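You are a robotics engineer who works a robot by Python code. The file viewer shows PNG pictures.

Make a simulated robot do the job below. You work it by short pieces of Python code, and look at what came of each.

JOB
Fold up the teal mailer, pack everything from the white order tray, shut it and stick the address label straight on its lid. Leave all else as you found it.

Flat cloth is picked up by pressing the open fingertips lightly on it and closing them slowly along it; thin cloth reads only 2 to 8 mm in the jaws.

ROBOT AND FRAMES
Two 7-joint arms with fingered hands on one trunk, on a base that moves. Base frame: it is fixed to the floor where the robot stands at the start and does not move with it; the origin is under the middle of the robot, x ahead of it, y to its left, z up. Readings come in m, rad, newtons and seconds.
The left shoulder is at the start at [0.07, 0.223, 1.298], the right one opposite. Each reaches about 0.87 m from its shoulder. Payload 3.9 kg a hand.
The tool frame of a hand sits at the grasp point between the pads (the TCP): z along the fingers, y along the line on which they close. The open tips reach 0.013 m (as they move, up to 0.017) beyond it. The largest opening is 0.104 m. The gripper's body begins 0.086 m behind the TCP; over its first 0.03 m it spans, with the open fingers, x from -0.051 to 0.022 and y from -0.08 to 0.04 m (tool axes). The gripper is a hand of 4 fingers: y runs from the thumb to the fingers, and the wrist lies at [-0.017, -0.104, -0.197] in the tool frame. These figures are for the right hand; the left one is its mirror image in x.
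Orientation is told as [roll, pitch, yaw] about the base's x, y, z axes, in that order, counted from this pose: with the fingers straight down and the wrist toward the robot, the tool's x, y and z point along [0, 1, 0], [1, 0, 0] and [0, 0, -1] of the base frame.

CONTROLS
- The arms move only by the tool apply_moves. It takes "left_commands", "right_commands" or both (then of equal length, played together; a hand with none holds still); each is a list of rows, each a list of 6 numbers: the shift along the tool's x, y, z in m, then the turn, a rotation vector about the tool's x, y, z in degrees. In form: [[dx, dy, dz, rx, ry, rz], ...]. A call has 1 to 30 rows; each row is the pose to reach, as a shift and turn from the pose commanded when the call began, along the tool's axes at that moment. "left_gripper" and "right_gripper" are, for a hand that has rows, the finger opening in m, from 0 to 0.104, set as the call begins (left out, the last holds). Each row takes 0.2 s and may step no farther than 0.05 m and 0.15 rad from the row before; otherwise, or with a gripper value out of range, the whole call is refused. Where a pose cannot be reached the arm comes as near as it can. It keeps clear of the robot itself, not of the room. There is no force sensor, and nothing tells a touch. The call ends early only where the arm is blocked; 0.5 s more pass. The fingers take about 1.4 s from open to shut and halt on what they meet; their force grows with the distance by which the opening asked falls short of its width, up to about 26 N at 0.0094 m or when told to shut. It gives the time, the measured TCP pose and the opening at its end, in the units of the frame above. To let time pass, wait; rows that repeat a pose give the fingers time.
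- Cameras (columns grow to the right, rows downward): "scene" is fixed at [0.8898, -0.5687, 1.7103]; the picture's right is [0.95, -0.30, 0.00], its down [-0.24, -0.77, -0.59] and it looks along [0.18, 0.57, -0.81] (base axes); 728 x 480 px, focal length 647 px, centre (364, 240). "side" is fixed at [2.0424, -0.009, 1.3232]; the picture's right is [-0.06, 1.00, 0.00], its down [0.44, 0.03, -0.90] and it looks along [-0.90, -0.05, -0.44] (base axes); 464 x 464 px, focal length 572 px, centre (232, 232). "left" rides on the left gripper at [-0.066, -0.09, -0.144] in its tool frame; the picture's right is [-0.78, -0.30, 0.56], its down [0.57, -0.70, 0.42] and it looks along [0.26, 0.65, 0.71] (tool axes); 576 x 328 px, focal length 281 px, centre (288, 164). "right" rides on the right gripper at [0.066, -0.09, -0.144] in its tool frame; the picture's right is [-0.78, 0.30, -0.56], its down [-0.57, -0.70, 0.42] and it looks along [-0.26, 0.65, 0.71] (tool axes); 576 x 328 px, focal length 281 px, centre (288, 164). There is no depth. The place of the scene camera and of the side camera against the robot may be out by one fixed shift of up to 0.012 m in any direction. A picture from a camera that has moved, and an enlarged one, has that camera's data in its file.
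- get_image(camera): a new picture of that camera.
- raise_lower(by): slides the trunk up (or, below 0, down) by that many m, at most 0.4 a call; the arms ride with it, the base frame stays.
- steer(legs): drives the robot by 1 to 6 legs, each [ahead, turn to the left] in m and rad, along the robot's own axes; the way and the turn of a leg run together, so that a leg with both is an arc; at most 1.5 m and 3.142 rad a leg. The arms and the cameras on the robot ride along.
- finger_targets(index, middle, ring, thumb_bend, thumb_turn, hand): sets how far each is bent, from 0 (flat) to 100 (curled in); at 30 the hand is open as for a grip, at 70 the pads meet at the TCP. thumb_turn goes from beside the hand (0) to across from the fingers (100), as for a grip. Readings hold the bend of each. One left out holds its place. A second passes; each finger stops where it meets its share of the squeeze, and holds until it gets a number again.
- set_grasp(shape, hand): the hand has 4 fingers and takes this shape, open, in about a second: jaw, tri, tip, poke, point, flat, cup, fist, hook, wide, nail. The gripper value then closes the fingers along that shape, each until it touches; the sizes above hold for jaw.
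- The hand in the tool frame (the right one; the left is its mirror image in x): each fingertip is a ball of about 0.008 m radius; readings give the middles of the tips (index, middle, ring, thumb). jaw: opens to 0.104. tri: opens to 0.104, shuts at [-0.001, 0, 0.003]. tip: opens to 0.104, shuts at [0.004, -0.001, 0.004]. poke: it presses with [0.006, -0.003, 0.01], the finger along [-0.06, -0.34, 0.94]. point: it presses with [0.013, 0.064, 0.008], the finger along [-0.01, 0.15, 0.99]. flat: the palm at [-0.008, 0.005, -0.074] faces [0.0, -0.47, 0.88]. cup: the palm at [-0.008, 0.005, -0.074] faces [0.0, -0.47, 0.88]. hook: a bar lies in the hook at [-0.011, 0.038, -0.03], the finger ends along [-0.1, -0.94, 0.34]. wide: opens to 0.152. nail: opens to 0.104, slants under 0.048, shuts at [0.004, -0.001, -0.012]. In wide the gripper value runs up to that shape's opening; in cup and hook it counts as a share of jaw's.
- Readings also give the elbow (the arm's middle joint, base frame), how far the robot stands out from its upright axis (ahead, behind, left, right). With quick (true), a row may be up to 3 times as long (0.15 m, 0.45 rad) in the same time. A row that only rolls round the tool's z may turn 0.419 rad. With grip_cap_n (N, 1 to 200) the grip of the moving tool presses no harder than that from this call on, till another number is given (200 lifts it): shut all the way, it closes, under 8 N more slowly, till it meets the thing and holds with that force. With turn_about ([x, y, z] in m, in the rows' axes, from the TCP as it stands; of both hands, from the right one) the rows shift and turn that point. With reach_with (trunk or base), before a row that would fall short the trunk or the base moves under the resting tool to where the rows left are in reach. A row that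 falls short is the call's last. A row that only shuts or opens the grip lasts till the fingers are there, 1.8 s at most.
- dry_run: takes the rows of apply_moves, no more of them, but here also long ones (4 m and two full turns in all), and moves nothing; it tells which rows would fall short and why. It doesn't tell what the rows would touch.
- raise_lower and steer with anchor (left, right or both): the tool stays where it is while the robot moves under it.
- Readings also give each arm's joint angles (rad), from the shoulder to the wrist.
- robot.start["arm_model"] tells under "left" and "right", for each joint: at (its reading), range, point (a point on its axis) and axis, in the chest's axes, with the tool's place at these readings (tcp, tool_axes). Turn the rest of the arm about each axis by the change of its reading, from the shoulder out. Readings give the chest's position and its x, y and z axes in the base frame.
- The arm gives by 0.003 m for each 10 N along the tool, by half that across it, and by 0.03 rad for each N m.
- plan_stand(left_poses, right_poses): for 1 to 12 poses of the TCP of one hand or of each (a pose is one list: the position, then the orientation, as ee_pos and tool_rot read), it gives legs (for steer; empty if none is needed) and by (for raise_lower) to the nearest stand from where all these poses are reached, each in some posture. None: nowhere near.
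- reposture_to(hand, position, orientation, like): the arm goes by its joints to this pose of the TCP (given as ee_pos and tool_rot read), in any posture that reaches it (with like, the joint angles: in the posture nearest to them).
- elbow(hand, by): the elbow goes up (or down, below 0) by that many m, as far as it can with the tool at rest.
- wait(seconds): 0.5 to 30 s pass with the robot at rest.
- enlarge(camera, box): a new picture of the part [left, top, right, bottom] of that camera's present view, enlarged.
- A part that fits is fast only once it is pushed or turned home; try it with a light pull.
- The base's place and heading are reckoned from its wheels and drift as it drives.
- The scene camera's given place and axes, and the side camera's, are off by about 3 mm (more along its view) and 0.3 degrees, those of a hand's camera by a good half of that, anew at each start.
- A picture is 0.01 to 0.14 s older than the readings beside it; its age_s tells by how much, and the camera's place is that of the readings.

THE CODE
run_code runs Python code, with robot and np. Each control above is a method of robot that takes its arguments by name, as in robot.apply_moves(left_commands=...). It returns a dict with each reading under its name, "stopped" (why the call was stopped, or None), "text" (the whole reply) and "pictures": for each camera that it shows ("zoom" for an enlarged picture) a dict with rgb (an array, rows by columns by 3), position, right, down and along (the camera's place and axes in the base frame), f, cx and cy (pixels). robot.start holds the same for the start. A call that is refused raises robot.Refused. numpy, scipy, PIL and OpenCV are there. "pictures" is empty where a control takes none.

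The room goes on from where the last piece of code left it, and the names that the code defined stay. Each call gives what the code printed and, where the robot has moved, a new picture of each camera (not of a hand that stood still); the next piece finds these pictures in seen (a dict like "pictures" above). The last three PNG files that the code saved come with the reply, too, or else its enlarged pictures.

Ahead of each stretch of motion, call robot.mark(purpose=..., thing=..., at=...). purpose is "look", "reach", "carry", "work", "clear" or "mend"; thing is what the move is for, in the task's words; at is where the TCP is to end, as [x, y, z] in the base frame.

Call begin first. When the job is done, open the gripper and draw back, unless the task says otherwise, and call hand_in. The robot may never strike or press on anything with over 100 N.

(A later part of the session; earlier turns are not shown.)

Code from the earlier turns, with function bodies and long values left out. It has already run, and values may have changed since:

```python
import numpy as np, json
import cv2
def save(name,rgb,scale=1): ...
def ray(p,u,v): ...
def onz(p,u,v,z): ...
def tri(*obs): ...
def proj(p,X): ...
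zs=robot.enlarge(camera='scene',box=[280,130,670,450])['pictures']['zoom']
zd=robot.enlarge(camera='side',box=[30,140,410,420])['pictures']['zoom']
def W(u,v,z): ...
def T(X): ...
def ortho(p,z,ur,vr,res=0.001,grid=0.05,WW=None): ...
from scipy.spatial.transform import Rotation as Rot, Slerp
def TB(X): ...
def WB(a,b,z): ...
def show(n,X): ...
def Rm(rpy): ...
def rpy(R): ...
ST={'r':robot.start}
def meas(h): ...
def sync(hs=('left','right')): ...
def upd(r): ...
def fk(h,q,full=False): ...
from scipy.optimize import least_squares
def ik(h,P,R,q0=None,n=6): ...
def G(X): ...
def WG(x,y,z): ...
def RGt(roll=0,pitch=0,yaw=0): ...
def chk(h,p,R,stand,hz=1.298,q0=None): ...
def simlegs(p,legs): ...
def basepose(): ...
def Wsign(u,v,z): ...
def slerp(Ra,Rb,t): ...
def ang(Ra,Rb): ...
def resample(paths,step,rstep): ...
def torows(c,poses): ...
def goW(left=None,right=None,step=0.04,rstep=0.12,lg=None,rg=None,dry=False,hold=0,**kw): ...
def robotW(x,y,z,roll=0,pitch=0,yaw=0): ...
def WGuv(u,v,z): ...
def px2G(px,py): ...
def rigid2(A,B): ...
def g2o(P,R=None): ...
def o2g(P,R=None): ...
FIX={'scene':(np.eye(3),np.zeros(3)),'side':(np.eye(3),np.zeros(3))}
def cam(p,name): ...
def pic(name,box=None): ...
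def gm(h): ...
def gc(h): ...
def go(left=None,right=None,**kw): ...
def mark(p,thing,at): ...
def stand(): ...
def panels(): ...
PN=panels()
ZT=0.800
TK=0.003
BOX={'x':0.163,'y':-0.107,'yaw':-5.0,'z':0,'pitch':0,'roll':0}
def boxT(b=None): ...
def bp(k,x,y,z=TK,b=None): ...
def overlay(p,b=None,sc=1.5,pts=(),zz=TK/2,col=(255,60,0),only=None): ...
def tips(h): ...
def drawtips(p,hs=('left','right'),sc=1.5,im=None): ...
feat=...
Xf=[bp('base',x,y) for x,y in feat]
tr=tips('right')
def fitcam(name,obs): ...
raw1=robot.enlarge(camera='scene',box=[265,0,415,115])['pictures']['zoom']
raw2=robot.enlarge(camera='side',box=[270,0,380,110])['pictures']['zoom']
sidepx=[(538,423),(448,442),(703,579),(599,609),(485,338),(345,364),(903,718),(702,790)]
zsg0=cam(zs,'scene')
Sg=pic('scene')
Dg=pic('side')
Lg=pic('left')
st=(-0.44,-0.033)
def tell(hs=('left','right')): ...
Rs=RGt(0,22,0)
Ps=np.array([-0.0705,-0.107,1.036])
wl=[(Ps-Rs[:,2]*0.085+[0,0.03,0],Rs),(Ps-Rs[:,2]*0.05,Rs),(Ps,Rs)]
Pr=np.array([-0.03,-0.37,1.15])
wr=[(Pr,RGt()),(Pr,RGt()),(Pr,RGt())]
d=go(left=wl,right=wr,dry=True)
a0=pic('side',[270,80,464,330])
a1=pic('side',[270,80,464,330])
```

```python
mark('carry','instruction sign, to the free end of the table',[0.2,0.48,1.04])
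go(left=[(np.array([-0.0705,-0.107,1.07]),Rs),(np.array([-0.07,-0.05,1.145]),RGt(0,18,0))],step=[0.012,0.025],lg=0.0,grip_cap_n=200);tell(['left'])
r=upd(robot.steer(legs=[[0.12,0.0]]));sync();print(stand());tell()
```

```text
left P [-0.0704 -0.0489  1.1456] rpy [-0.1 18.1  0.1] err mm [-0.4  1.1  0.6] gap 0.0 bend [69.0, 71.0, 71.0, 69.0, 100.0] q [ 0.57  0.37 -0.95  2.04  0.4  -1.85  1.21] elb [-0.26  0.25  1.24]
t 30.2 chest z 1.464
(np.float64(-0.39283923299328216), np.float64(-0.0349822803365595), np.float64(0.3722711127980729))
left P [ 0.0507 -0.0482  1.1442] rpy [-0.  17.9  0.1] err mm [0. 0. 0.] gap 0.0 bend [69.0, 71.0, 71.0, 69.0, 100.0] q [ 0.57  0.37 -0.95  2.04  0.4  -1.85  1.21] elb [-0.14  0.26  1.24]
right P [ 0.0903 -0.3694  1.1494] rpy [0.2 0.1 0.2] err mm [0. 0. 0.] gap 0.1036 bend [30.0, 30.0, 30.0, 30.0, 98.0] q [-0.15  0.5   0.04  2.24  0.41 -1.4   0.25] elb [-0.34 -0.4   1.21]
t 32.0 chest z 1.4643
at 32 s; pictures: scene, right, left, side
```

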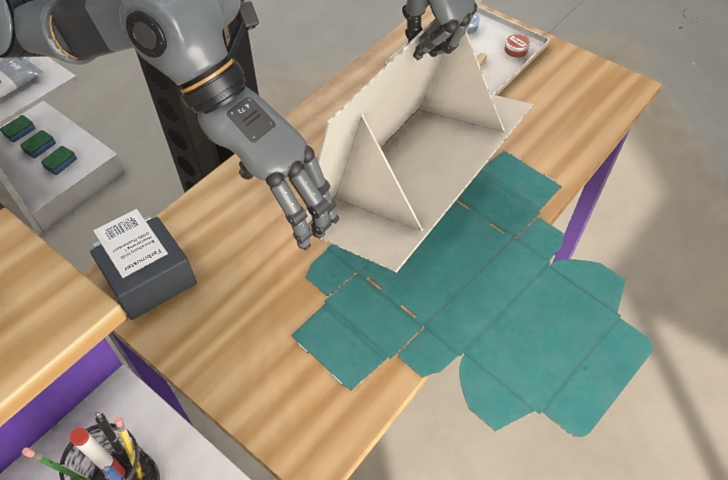

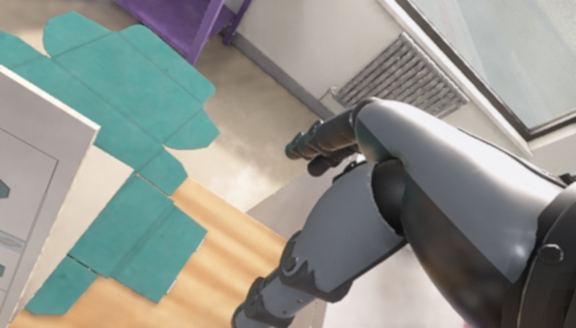

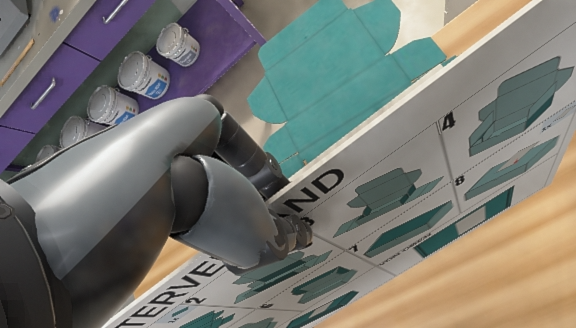

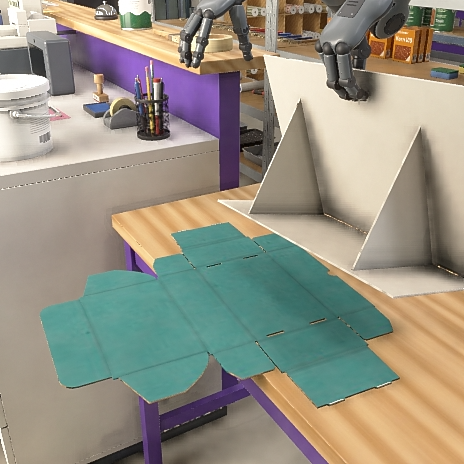

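```python
Sg=pic('scene');Dg=pic('side');Rg=pic('right')
pl1=tri((Sg,397,271),(Dg,218,200));pl2=tri((Sg,533,103),(Dg,393,297));tp=tri((Sg,329,123),(Dg,264,56),(Rg,100,126))
g1=tri((Sg,421,230),(Dg,250,213));g2=tri((Sg,503,130),(Dg,353,269))
print(pl1,pl2,tp,g1,g2,sep='\n')
v=pl1[0]-tp[0];print('tilt',np.degrees(np.arctan2(v[0],-v[2])-np.arctan2(0.037,0.263)))
Rh=RGt(0,18,0)
wl=[(np.array([0.135,0.2,1.14]),Rh),(np.array([0.137,0.48,1.12]),Rh),(np.array([0.137,0.48,1.065]),Rh),(np.array([0.17,0.48,1.055]),RGt(0,20,0)),(np.array([0.2,0.48,1.036]),RGt(0,22,0))]
d=go(left=wl,dry=True)
save('a.png',overlay(Rg,sc=2,zz=TK))
```

```text
(array([ 0.1695, -0.2457,  0.9248]), np.float64(0.0011306319343089041))
(array([0.1507, 0.172 , 0.9435]), np.float64(0.0005644142312849685))
(array([ 0.0681, -0.2611,  1.1677]), np.float64(0.0009920191842988065))
(array([ 0.1529, -0.1637,  0.9268]), np.float64(0.0016654904603270128))
(array([0.1423, 0.0875, 0.9387]), np.float64(0.0003674436217238218))
tilt 14.656622004848844
DRY 17 every row is in reach
left fingertips at the last pose, as now bent (base frame): [[1.736, 0.317, 1.032], [1.75, 0.327, 1.033], [1.766, 0.338, 1.037], [1.734, 0.33, 1.038]]
at 32 s; pictures: scene, side, a.png
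```

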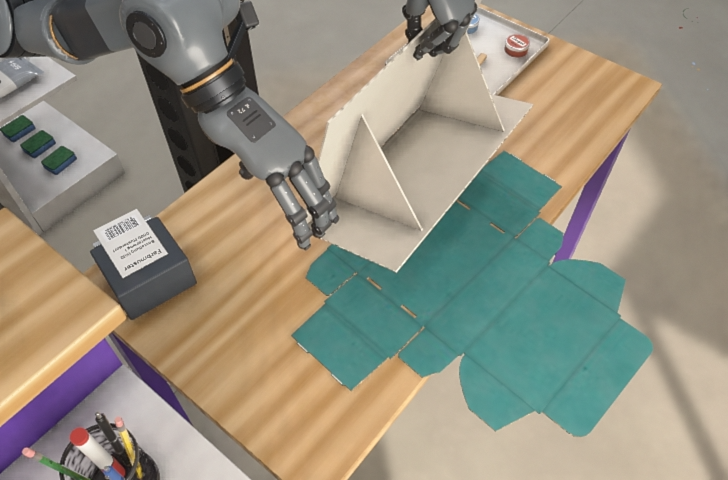

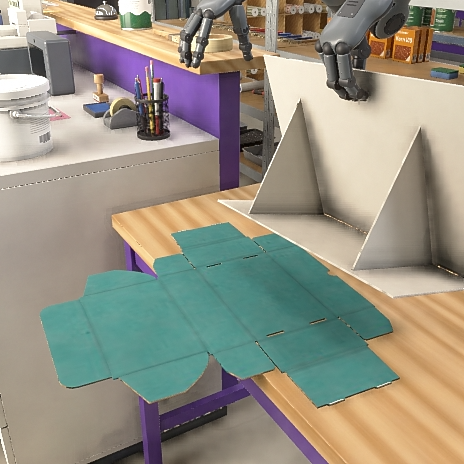

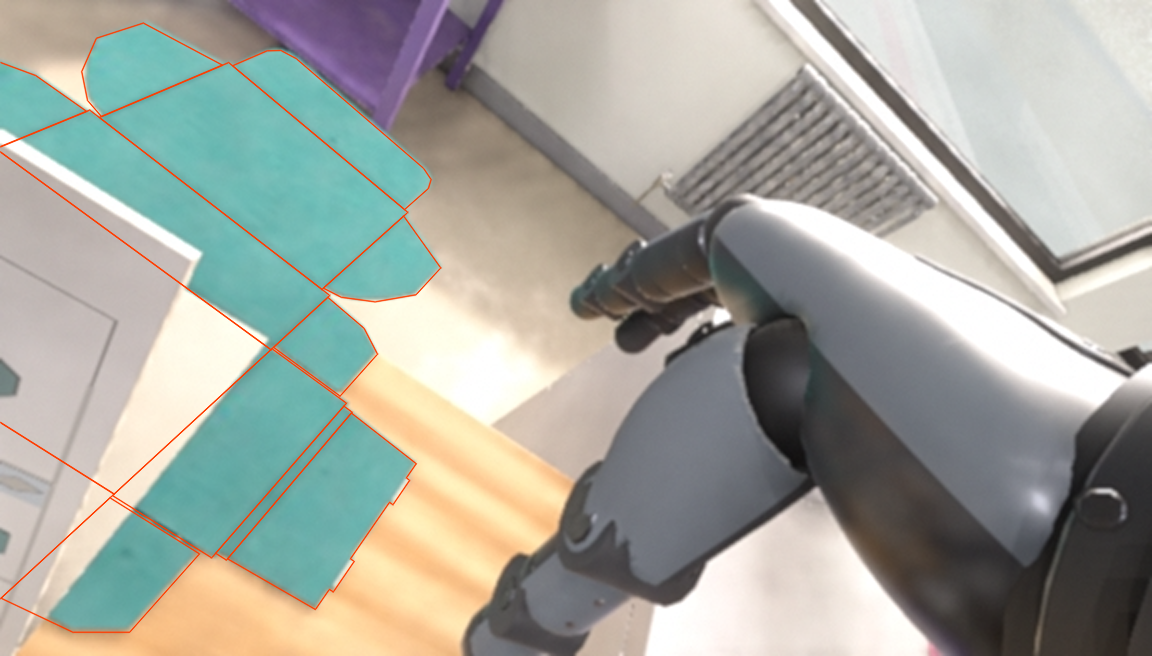

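```python
Rh=RGt(0,18,-2.5)
wl=[(np.array([0.135,0.15,1.14]),Rh),(np.array([0.14,0.42,1.125]),Rh),(np.array([0.14,0.465,1.09]),Rh),(np.array([0.14,0.465,1.06]),Rh),(np.array([0.17,0.467,1.048]),RGt(0,20,-1.5)),(np.array([0.198,0.469,1.034]),RGt(0,22,-1))]
go(left=wl,step=[0.03,0.035,0.022,0.012,0.012,0.01]);tell(['left'])
Sg=pic('scene',[380,0,728,230]);save('a.png',Sg['rgb'],1.5)
```

```text
left P [0.1978 0.4685 1.0361] rpy [-0.1 22.1 -0.8] err mm [-0.2 -0.5  2.1] gap 0.0 bend [69.0, 71.0, 71.0, 69.0, 100.0] q [ 0.57  0.83 -0.39  0.98  0.97 -1.19 -0.08] elb [-0.15  0.38  1.32]
t 37.6 chest z 1.4639
at 38 s; pictures: scene, left, side, a.png
```

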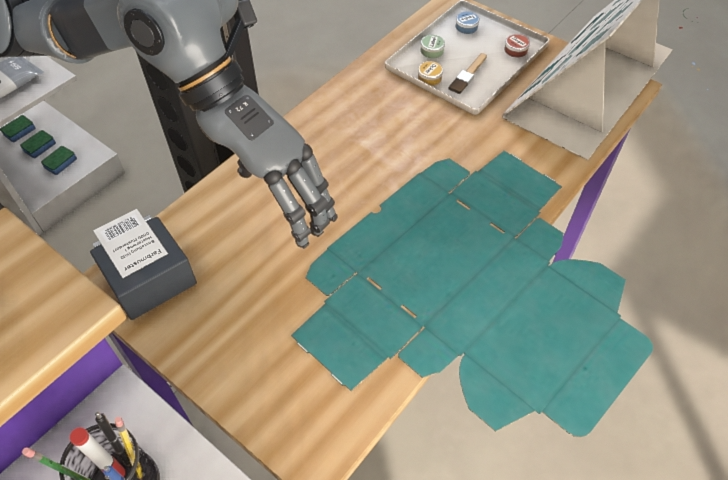

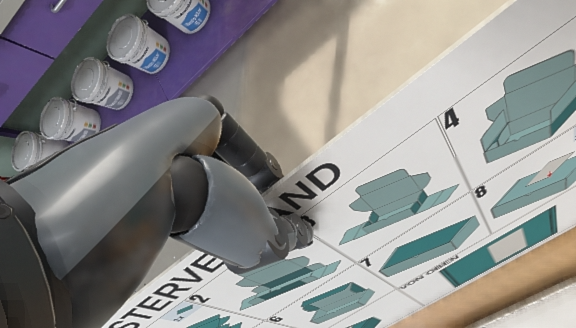

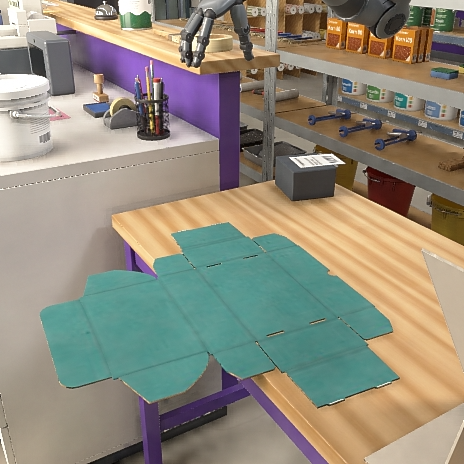

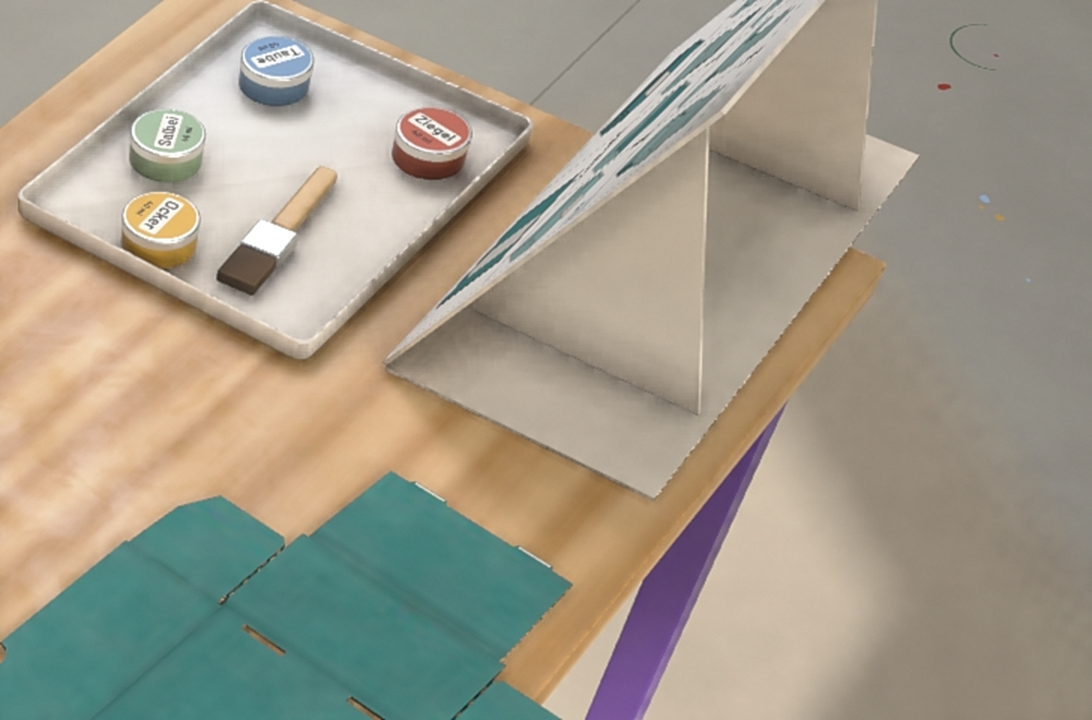

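```python
Pl,Rl=gc('left');SIGN_PARK=(Pl.copy(),Rl.copy())
mark('clear','instruction sign',Pl-Rl[:,2]*0.07)
go(left=[(Pl,Rl)],lg=0.05)
BY=BOX['yaw']
def BP(x,y,z): return (Rot.from_euler('z',BOX['yaw'],degrees=True).as_matrix()@np.array([x,y,0]))+np.array([BOX['x'],BOX['y'],ZT+z])
def BR(roll=0,pitch=0,yaw=0): return RGt(roll,pitch,yaw+BOX['yaw'])
wl=[(Pl-Rl[:,2]*0.065,Rl),(Pl-Rl[:,2]*0.075+[-0.03,-0.12,0.01],RGt(0,10,-10)),(BP(0.02,0.09,0.30),BR(0,0,-45))]
Pr0=gc('right')[0]
wr=[(Pr0,gc('right')[1]),(Pr0+[-0.02,0.05,-0.01],BR()),(BP(-0.13,-0.07,0.29),BR())]
d=go(left=wl,right=wr,dry=True)
if 'every row is in reach' in d['text']:
    mark('reach','mailer blank',BP(0.045,0.075,0.02))
    go(left=wl,right=wr,step=[0.025,0.04,0.045])
    r=upd(robot.raise_lower(by=-0.19));sync()
    r=upd(robot.set_grasp(shape='nail',hand='right'));print(r['right_fingertips']);tell()
```

```text
DRY 14 every row is in reach
left fingertips at the last pose, as now bent (base frame): [[1.314, 0.004, 1.096], [1.335, -0.002, 1.097], [1.355, -0.007, 1.101], [1.339, 0.065, 1.098]]
right fingertips at the last pose, as now bent (base frame): [[1.16, 0.032, 1.087], [1.141, 0.019, 1.086], [1.121, 0.007, 1.09], [1.088, 0.127, 1.089]]
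[[0.0118, 0.0571, 0.0035], [-0.0109, -0.0028, -0.0404], [-0.0308, -0.0076, -0.0508], [0.0001, -0.0594, 0.0008]]
left P [ 0.1866 -0.0208  0.9117] rpy [  0.1   0.  -50.2] err mm [ 0.2 -0.  -0.1] gap 0.0485 bend [51.0, 51.0, 51.0, 52.0, 100.0] q [ 0.58  0.48 -0.76  1.71  0.73 -1.1   0.04] elb [-0.14  0.29  1.07]
right P [ 0.0237 -0.1649  0.8991] rpy [ 0.1 -0.2 -5.4] err mm [ 0.2  0.1 -0.5] gap 0.0982 bend [32.0, 90.0, 93.0, 30.0, 98.0] q [-0.28  0.27 -0.63  2.26 -0.35 -1.38  0.69] elb [-0.38 -0.32  1.  ]
t 46.6 chest z 1.2743
at 47 s; pictures: scene, right, left, side
```

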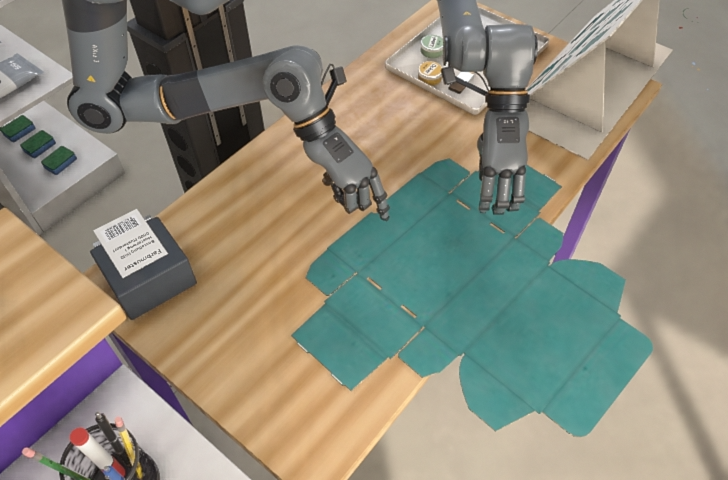

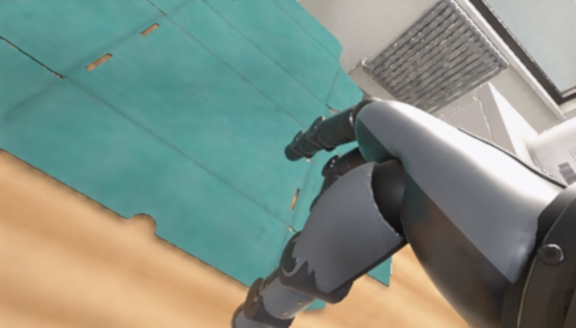

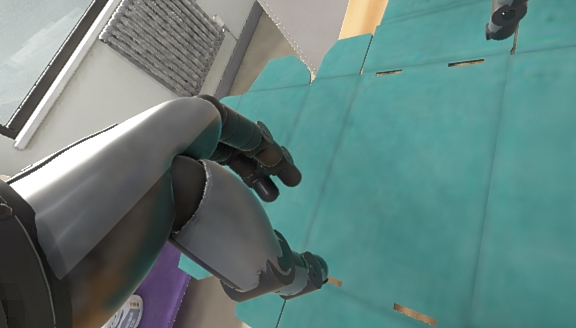

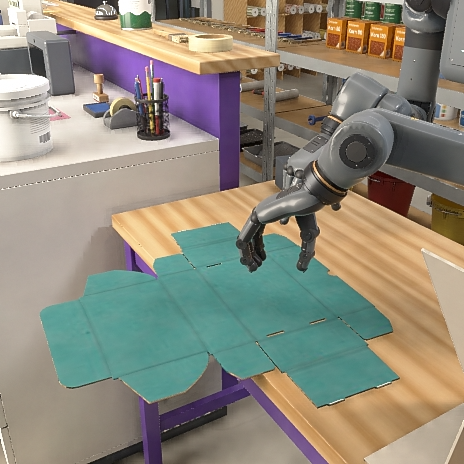

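```python
HOLD=(BP(0.04,0.075,0.0125),BR(0,0,-45))
mark('reach','mailer base and front wall',BP(-0.135,-0.06,0.03))
go(left=[(BP(0.04,0.075,0.035),HOLD[1]),HOLD],right=[(BP(-0.135,-0.06,0.04),BR()),(BP(-0.135,-0.06,0.022),BR())],step=[0.022,0.008],lg=0.03,rg=0.04)
tell();print(ST['r']['right_fingertips'],ST['r']['left_fingertips']);print(tips('right'),tips('left'))
def around(name,X,half,sc=1.5,marks=True,ov=False):
    p=cam(ST.setdefault('c'+name,robot.start['pictures'][name]),name) if name in FIX else pic(name)
    q=proj(p,X);dd=(np.array(X)-p['position'])@p['along'];h=half/dd*p['f'];H,Wd=p['rgb'].shape[:2];w=h*Wd/H
    x0=np.clip(q[0]-w,0,max(0,Wd-2*w));y0=np.clip(q[1]-h,0,max(0,H-2*h))
    z=pic(name,[x0,y0,min(Wd,x0+2*w),min(H,y0+2*h)])
    im=overlay(z,sc=sc) if ov else cv2.resize(np.ascontiguousarray(z['rgb']).astype(np.uint8),None,fx=sc,fy=sc,interpolation=cv2.INTER_CUBIC)
    return z,(drawtips(z,sc=sc,im=im) if marks else im)
z,im=around('side',tips('right')[3]+[0.02,0,0.025],0.07,2);save('a.png',im)
z,im=around('scene',tips('right')[3]+[0.02,0,0.025],0.07);save('b.png',im)
```

```text
left P [ 0.2055 -0.0379  0.8165] rpy [  0.1   0.  -50.3] err mm [-0.1 -0.2  4. ] gap 0.0291 bend [58.0, 59.0, 58.0, 59.0, 100.0] q [ 0.59  0.35 -0.85  1.37  0.7  -0.87 -0.06] elb [-0.13  0.25  1.06]
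right P [ 0.0192 -0.1566  0.8227] rpy [-0.1 -0.2 -4.8] err mm [-0.  -0.2  0.7] gap 0.0405 bend [65.0, 93.0, 95.0, 44.0, 100.0] q [-0.33  0.27 -0.65  2.06 -0.41 -1.15  0.78] elb [-0.4  -0.32  1.  ]
t 48.6 chest z 1.2744
[[0.0102, 0.0267, -0.012], [-0.0111, -0.0045, -0.046], [-0.03, -0.0069, -0.0537], [0.0015, -0.0291, -0.0132]] [[-0.0094, 0.0233, 0.0047], [0.0106, 0.0216, 0.0043], [0.032, 0.0228, 0.0002], [-0.0002, -0.023, 0.0025]]
[[ 0.0466 -0.1487  0.8348]
 [ 0.0136 -0.1673  0.8687]
 [ 0.0097 -0.1859  0.8764]
 [-0.0097 -0.1527  0.8358]] [[ 0.2131 -0.0618  0.8118]
 [ 0.2274 -0.0477  0.8122]
 [ 0.2446 -0.0349  0.8163]
 [ 0.1906 -0.0203  0.814 ]]
at 49 s; pictures: scene, right, left, side, a.png, b.png
```

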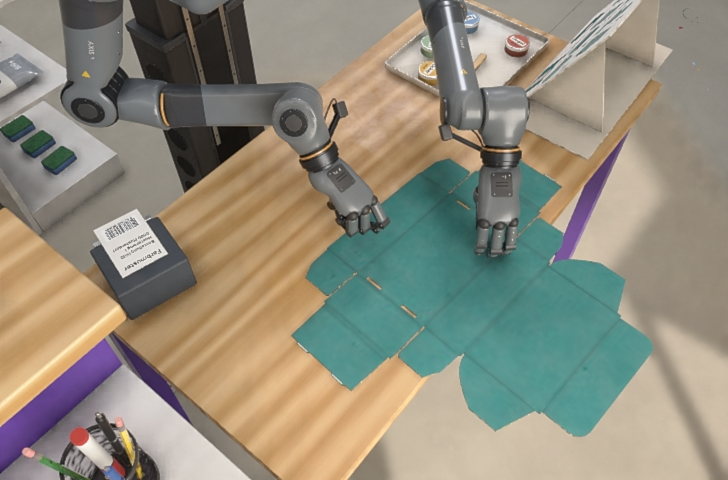

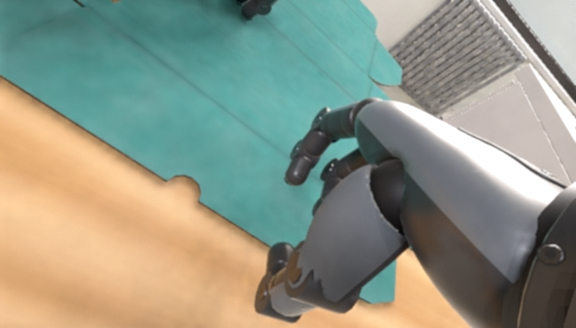

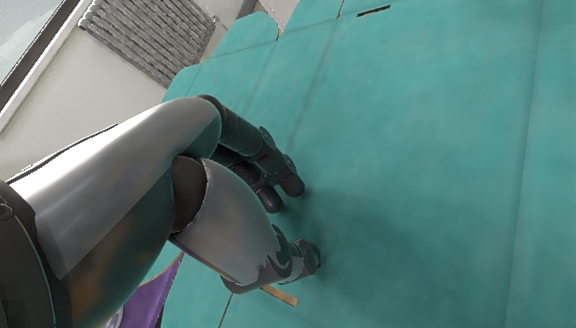

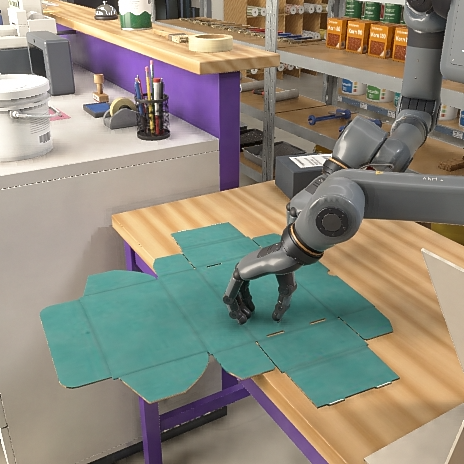

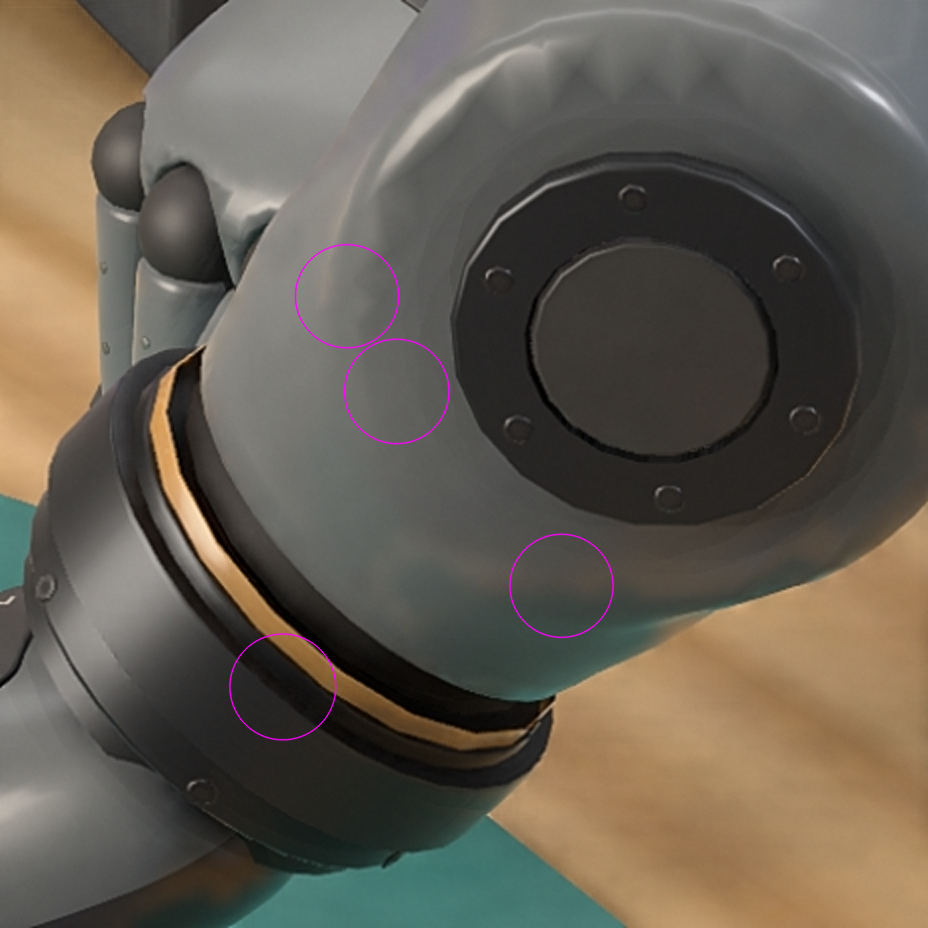

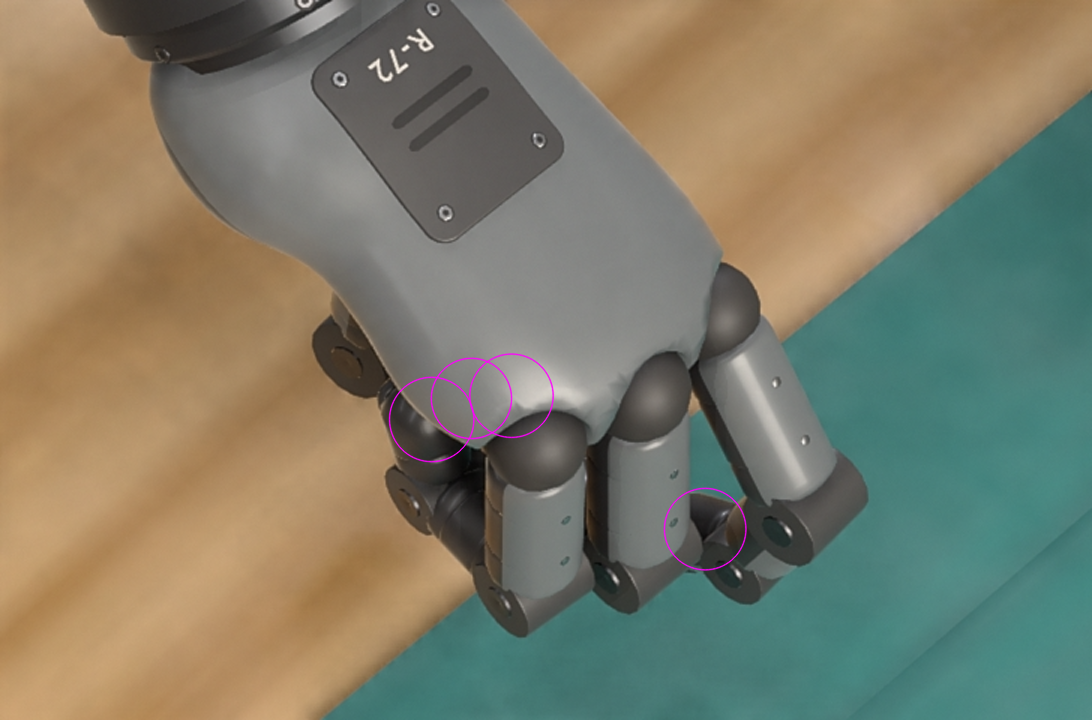

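```python
z=pic('right',[215,215,345,325]);save('a.png',drawtips(z,sc=2,im=overlay(z,sc=2,zz=TK)))
z=pic('right',[255,115,355,195]);save('b.png',drawtips(z,sc=2))
z=pic('left');save('c.png',drawtips(z,sc=2,im=overlay(z,sc=2,zz=TK)))
```

```text
at 49 s; pictures: a.png, b.png, c.png
```

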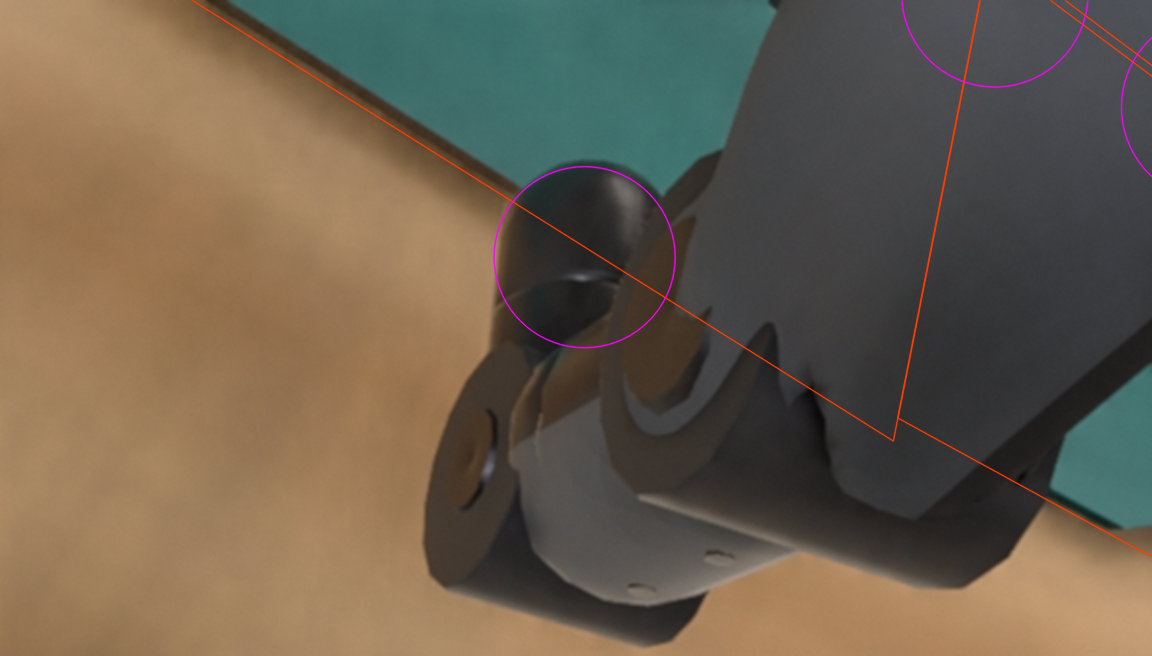

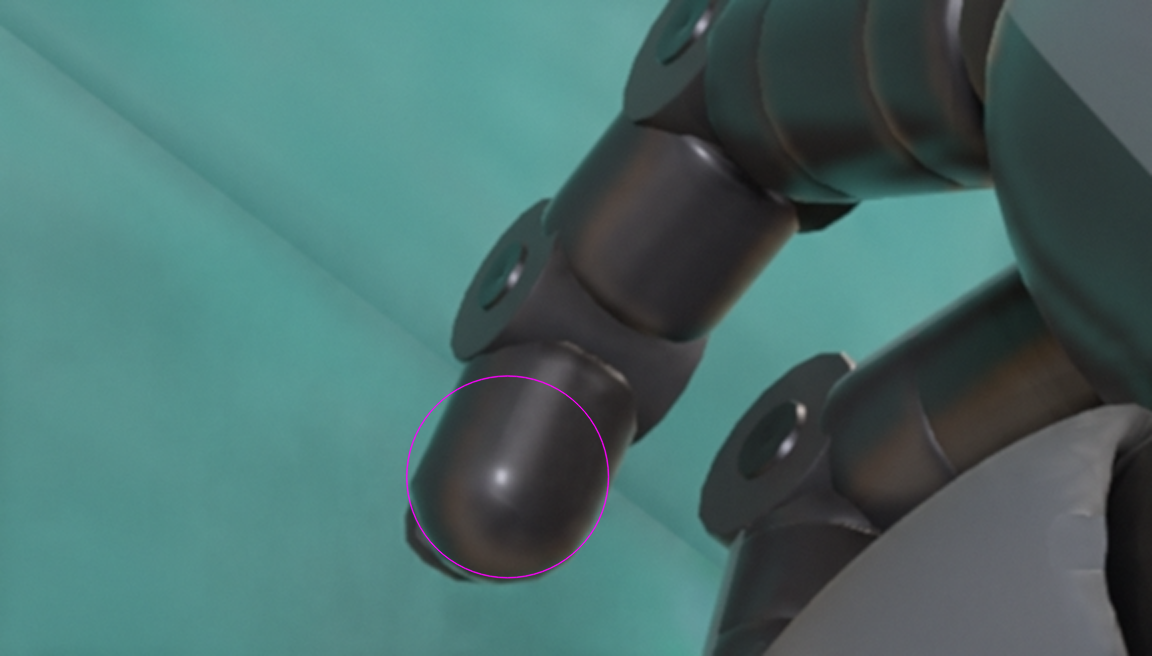

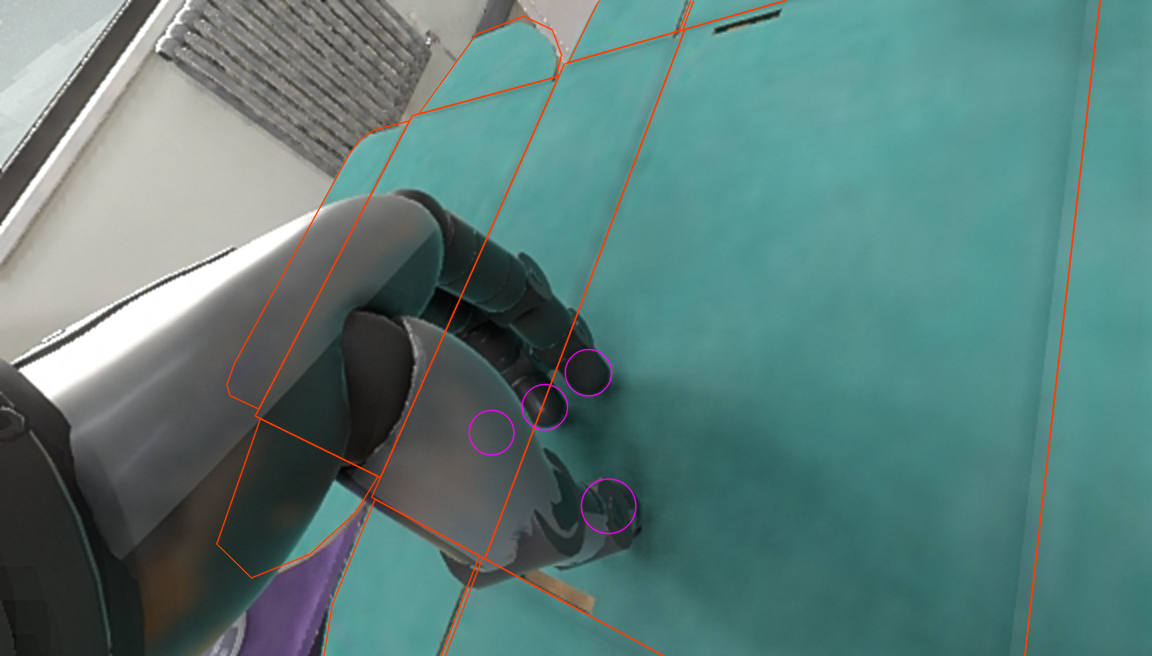

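```python
ZT=0.801
def tipoff(h,i): return np.array(ST['r'][h+'_fingertips'][i],float)
def at(P,R,off): return (np.array(P)-R@off,R)
th=tipoff('right',3);Rn=BR(0,-10,0)
mark('work','front wall of the mailer: get under its edge',BP(-0.115,-0.06,0.0))
go(right=[at(BP(-0.167,-0.06,0.014),Rn,th),at(BP(-0.167,-0.06,0.0075),Rn,th)],step=[0.012,0.005]);tell(['right']);print(tips('right')[3]-BP(-0.167,-0.06,0))
go(right=[at(BP(-0.143,-0.06,0.0075),Rn,th)],step=0.006);tell();print(tips('right')[3]-BP(-0.143,-0.06,0),ST['r']['right_fingertips'])
z=pic('right',[175,185,375,325]);save('a.png',drawtips(z,sc=2,im=overlay(z,sc=2,zz=TK)))
z=pic('scene',[280,190,430,290]);save('b.png',overlay(z,zz=TK))
```

```text
right P [ 0.018  -0.1586  0.8006] rpy [-0.2 -9.7 -4.8] err mm [-0.1 -0.7  0. ] gap 0.0405 bend [65.0, 93.0, 95.0, 44.0, 100.0] q [-0.42  0.29 -0.67  1.96 -0.67 -0.88  0.96] elb [-0.43 -0.32  1.01]
t 49.8 chest z 1.2743
[-0.0001 -0.0008  0.0077]
left P [ 0.2055 -0.0379  0.8159] rpy [  0.1  -0.1 -50.3] err mm [-0.  -0.3  3.4] gap 0.0302 bend [58.0, 58.0, 58.0, 58.0, 100.0] q [ 0.59  0.34 -0.85  1.37  0.7  -0.87 -0.06] elb [-0.13  0.25  1.06]
right P [ 0.0388 -0.1621  0.7993] rpy [-0.2 -9.7 -4.7] err mm [-3.1 -2.1 -1.3] gap 0.0409 bend [65.0, 93.0, 95.0, 43.0, 100.0] q [-0.36  0.27 -0.65  1.92 -0.61 -0.9   0.93] elb [-0.41 -0.31  1.  ]
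t 51.0 chest z 1.2736
[-0.0042 -0.0039  0.0057] [[0.0102, 0.0267, -0.012], [-0.0111, -0.0045, -0.046], [-0.03, -0.0069, -0.0537], [-0.0002, -0.0302, -0.0127]]
at 51 s; pictures: scene, right, side, a.png, b.png
```

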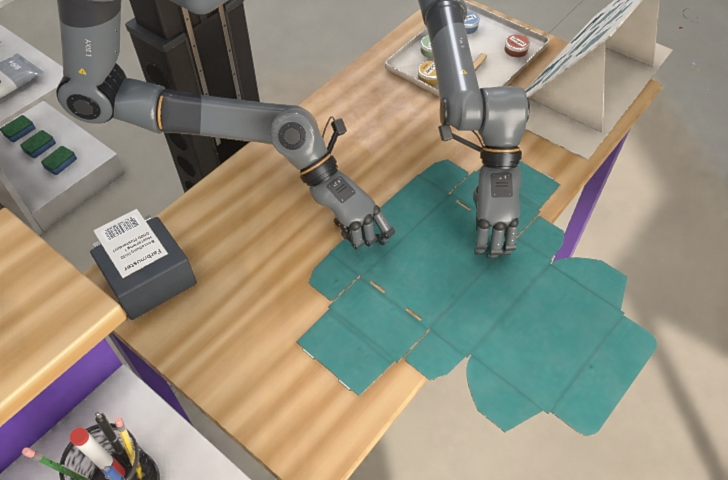

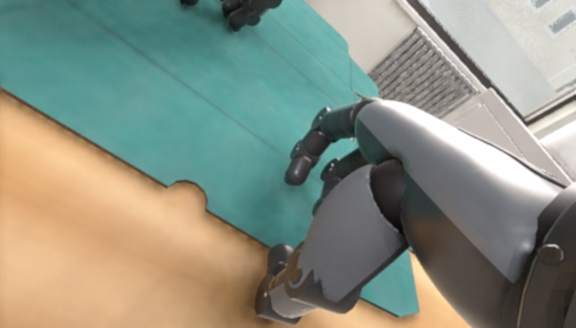

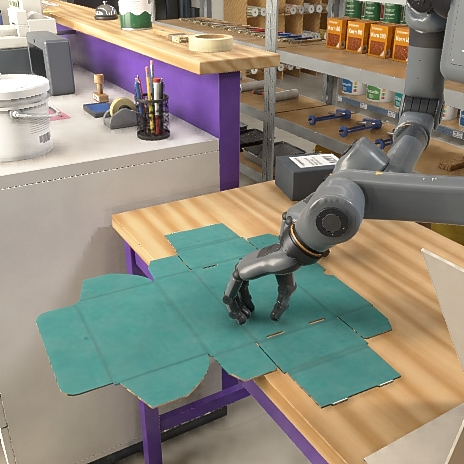

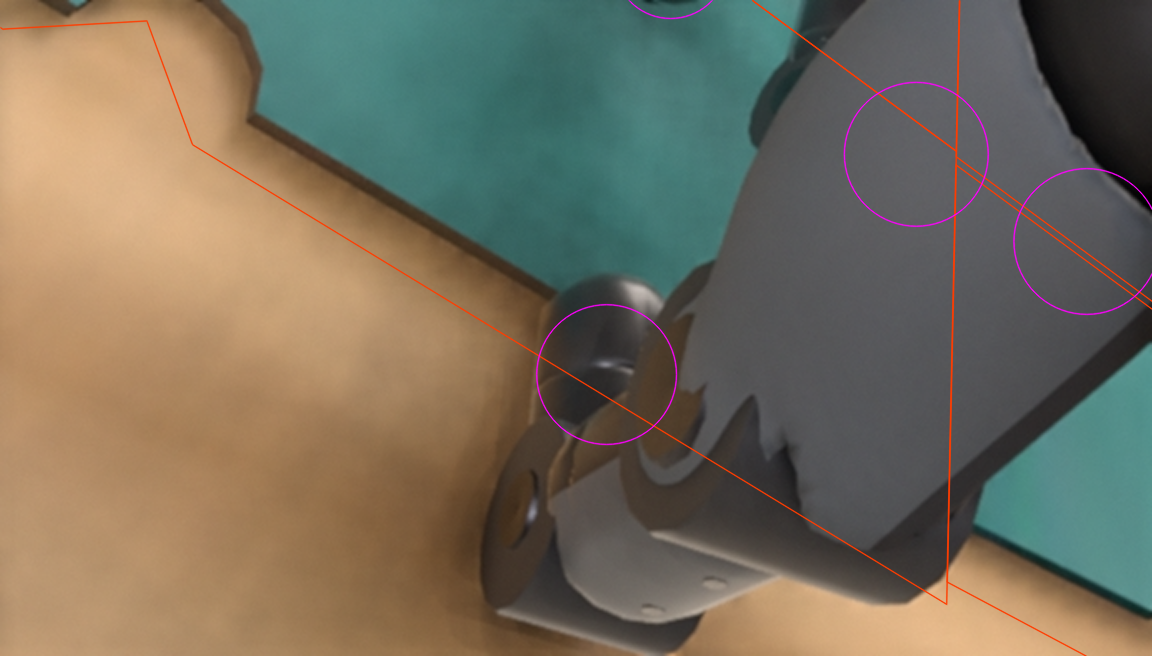

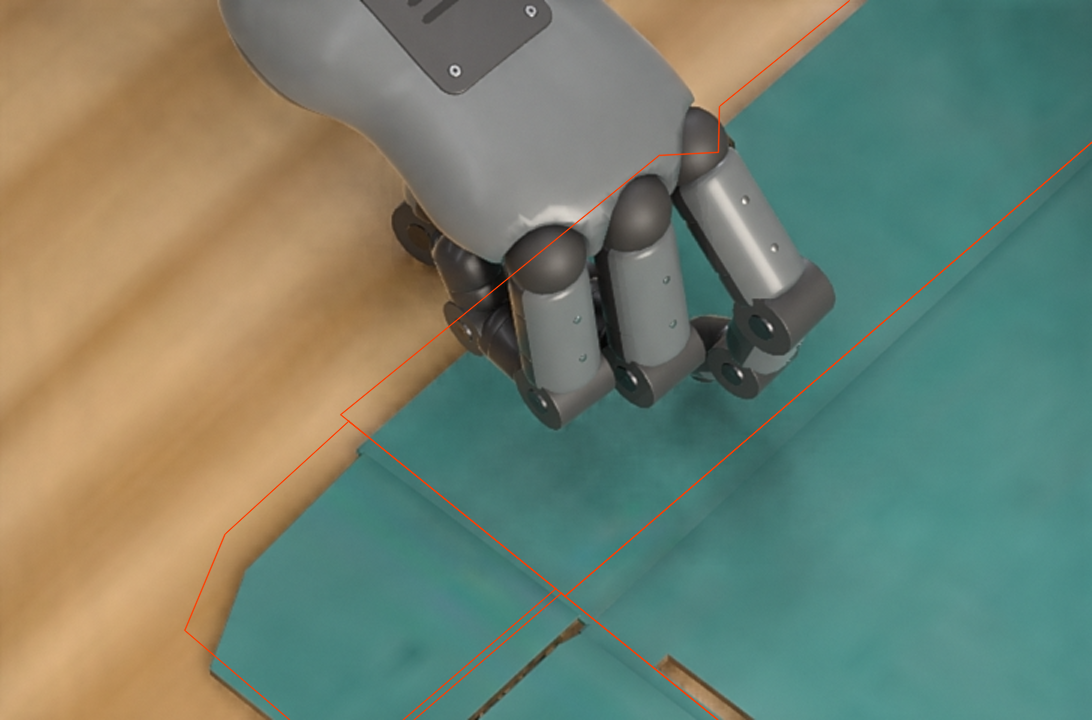

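```python
mark('work','front wall of the mailer: fold it up',BP(-0.11,-0.06,0.03))
go(right=[at(BP(-0.143,-0.06,0.016),Rn,th),at(BP(-0.139,-0.06,0.032),Rn,th)],step=0.005);tell();print(tips('right')[3]-BP(-0.139,-0.06,0))
z=pic('right',[175,185,375,325]);save('a.png',drawtips(z,sc=2))
```

```text
left P [ 0.2056 -0.0377  0.8161] rpy [  0.1   0.  -50.3] err mm [ 0.  -0.1  3.6] gap 0.0301 bend [59.0, 59.0, 58.0, 58.0, 100.0] q [ 0.59  0.35 -0.85  1.37  0.7  -0.87 -0.06] elb [-0.13  0.25  1.05]
right P [ 0.0444 -0.1603  0.8253] rpy [-0.2 -9.8 -4.8] err mm [-1.5  0.1  0.2] gap 0.0401 bend [65.0, 93.0, 95.0, 44.0, 100.0] q [-0.34  0.29 -0.65  2.   -0.57 -0.97  0.89] elb [-0.4  -0.32  1.  ]
t 52.5 chest z 1.2733
[-0.0017 -0.0017  0.0327]
at 52 s; pictures: scene, right, side, a.png
```

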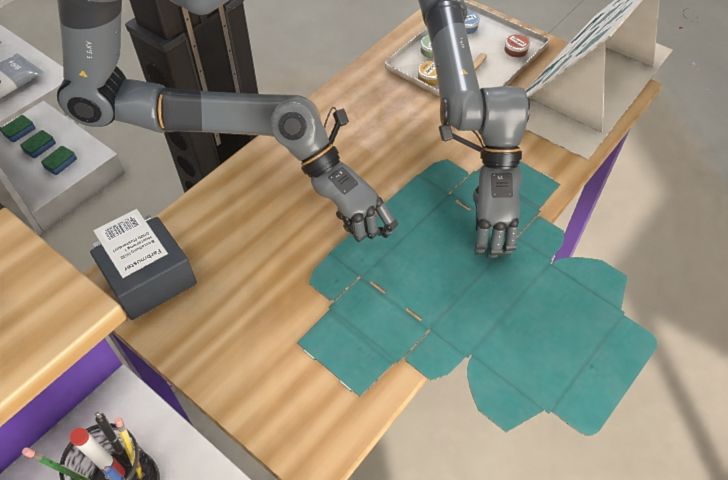

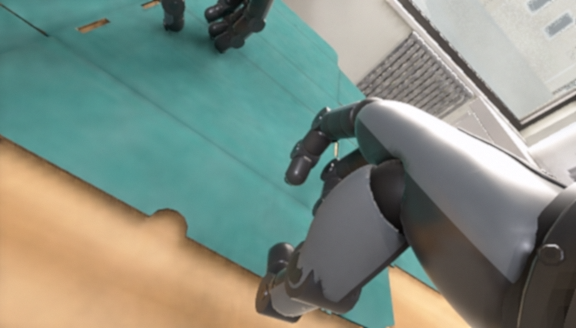

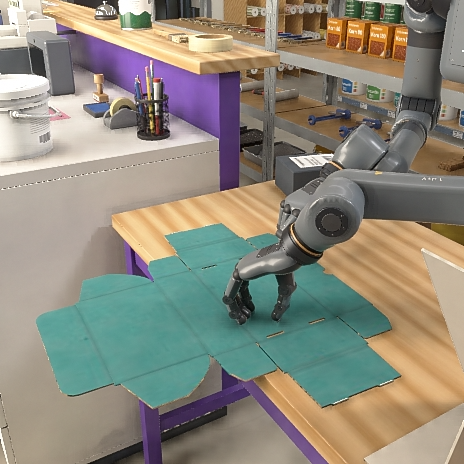

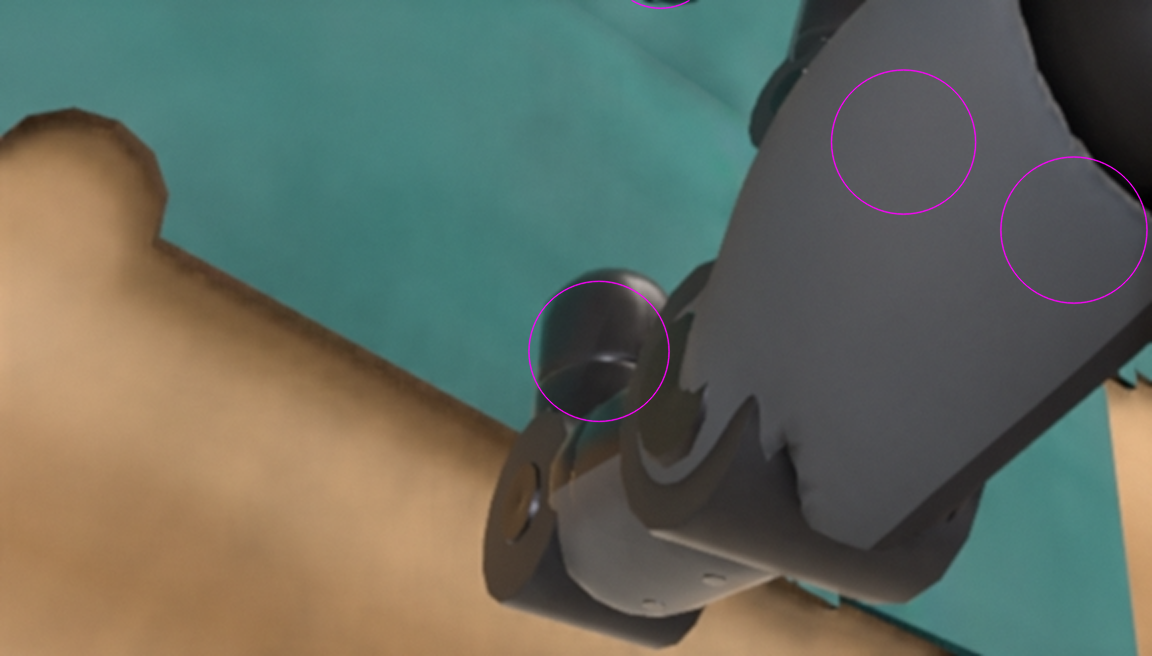

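```python
from scipy.optimize import minimize
def classes(rgb):
    hsv=cv2.cvtColor(cv2.GaussianBlur(np.ascontiguousarray(rgb).astype(np.uint8),(3,3),0),cv2.COLOR_RGB2HSV).astype(int)
    H,Sa,Va=hsv[...,0],hsv[...,1],hsv[...,2]
    teal=(H>72)&(H<102)&(Sa>70)&(Va>40)
    bg=((H>5)&(H<35)&(Sa>22)&(Va>105))|((H>120)&(H<150)&(Sa>90))
    return teal,bg
def render(p,b,ss=1):
    Hh,Wd=p['rgb'].shape[:2];m=np.zeros((Hh,Wd),np.uint8);Tm=boxT(b)
    for k,(_,_,poly) in PN.items():
        a=np.array(poly)
        for zz in(0.0005,TK):
            X=(Tm[k]@np.c_[a,np.full(len(a),zz),np.ones(len(a))].T).T[:,:3];d=X-p['position'];z_=d@p['along']
            if z_.min()<0.02:continue
            q=np.c_[p['cx']+p['f']*(d@p['right'])/z_,p['cy']+p['f']*(d@p['down'])/z_]-0.5
            cv2.fillPoly(m,[(np.clip(q,-5000,5000)*16).astype(np.int32)],255,cv2.LINE_AA,4)
    return m/255.
def views(hands=False):
    v=[pic('scene',[255,70,680,450]),pic('side',[20,70,440,440])]
    if hands: v+=[pic(h) for h in hands]
    return v
def fit(keys,vs=None,b0=None,show=True,apply=True):
    vs=vs or views();b0=dict(b0 or BOX);cl=[classes(p['rgb']) for p in vs]
    sc=np.array([0.003 if k in'xyz' else (0.7 if k in('yaw','pitch','roll') else 3.0) for k in keys])
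    def mk(x):
        b=dict(b0)
        for k,v in zip(keys,x*sc): b[k]=b0[k]+v
        return b
    def f(x):
        b=mk(x);c=0
        for p,(t,g) in zip(vs,cl):
            m=render(p,b);c+=((1-m)*t).sum()+(m*g).sum()
        return c
    s=minimize(f,np.zeros(len(keys)),method='Powell',options={'xtol':0.03,'ftol':1e-4,'maxfev':1500})
    b=mk(s.x);print('fit',{k:round(float(b[k]),4) for k in keys},'cost',round(f(np.zeros(len(keys)))),'->',round(float(s.fun)))
    if apply: BOX.update(b)
    if show:
        for p,n in zip(vs[:2],'ab'): save(n+'.png',overlay(p,b,sc=1.5 if n=='a' else 2))
    return b
fit(['x','y','yaw']);
```

```text
fit {'x': 0.1652, 'y': -0.1083, 'yaw': -2.9077} cost 8987 -> 1838
at 52 s; pictures: a.png, b.png
```

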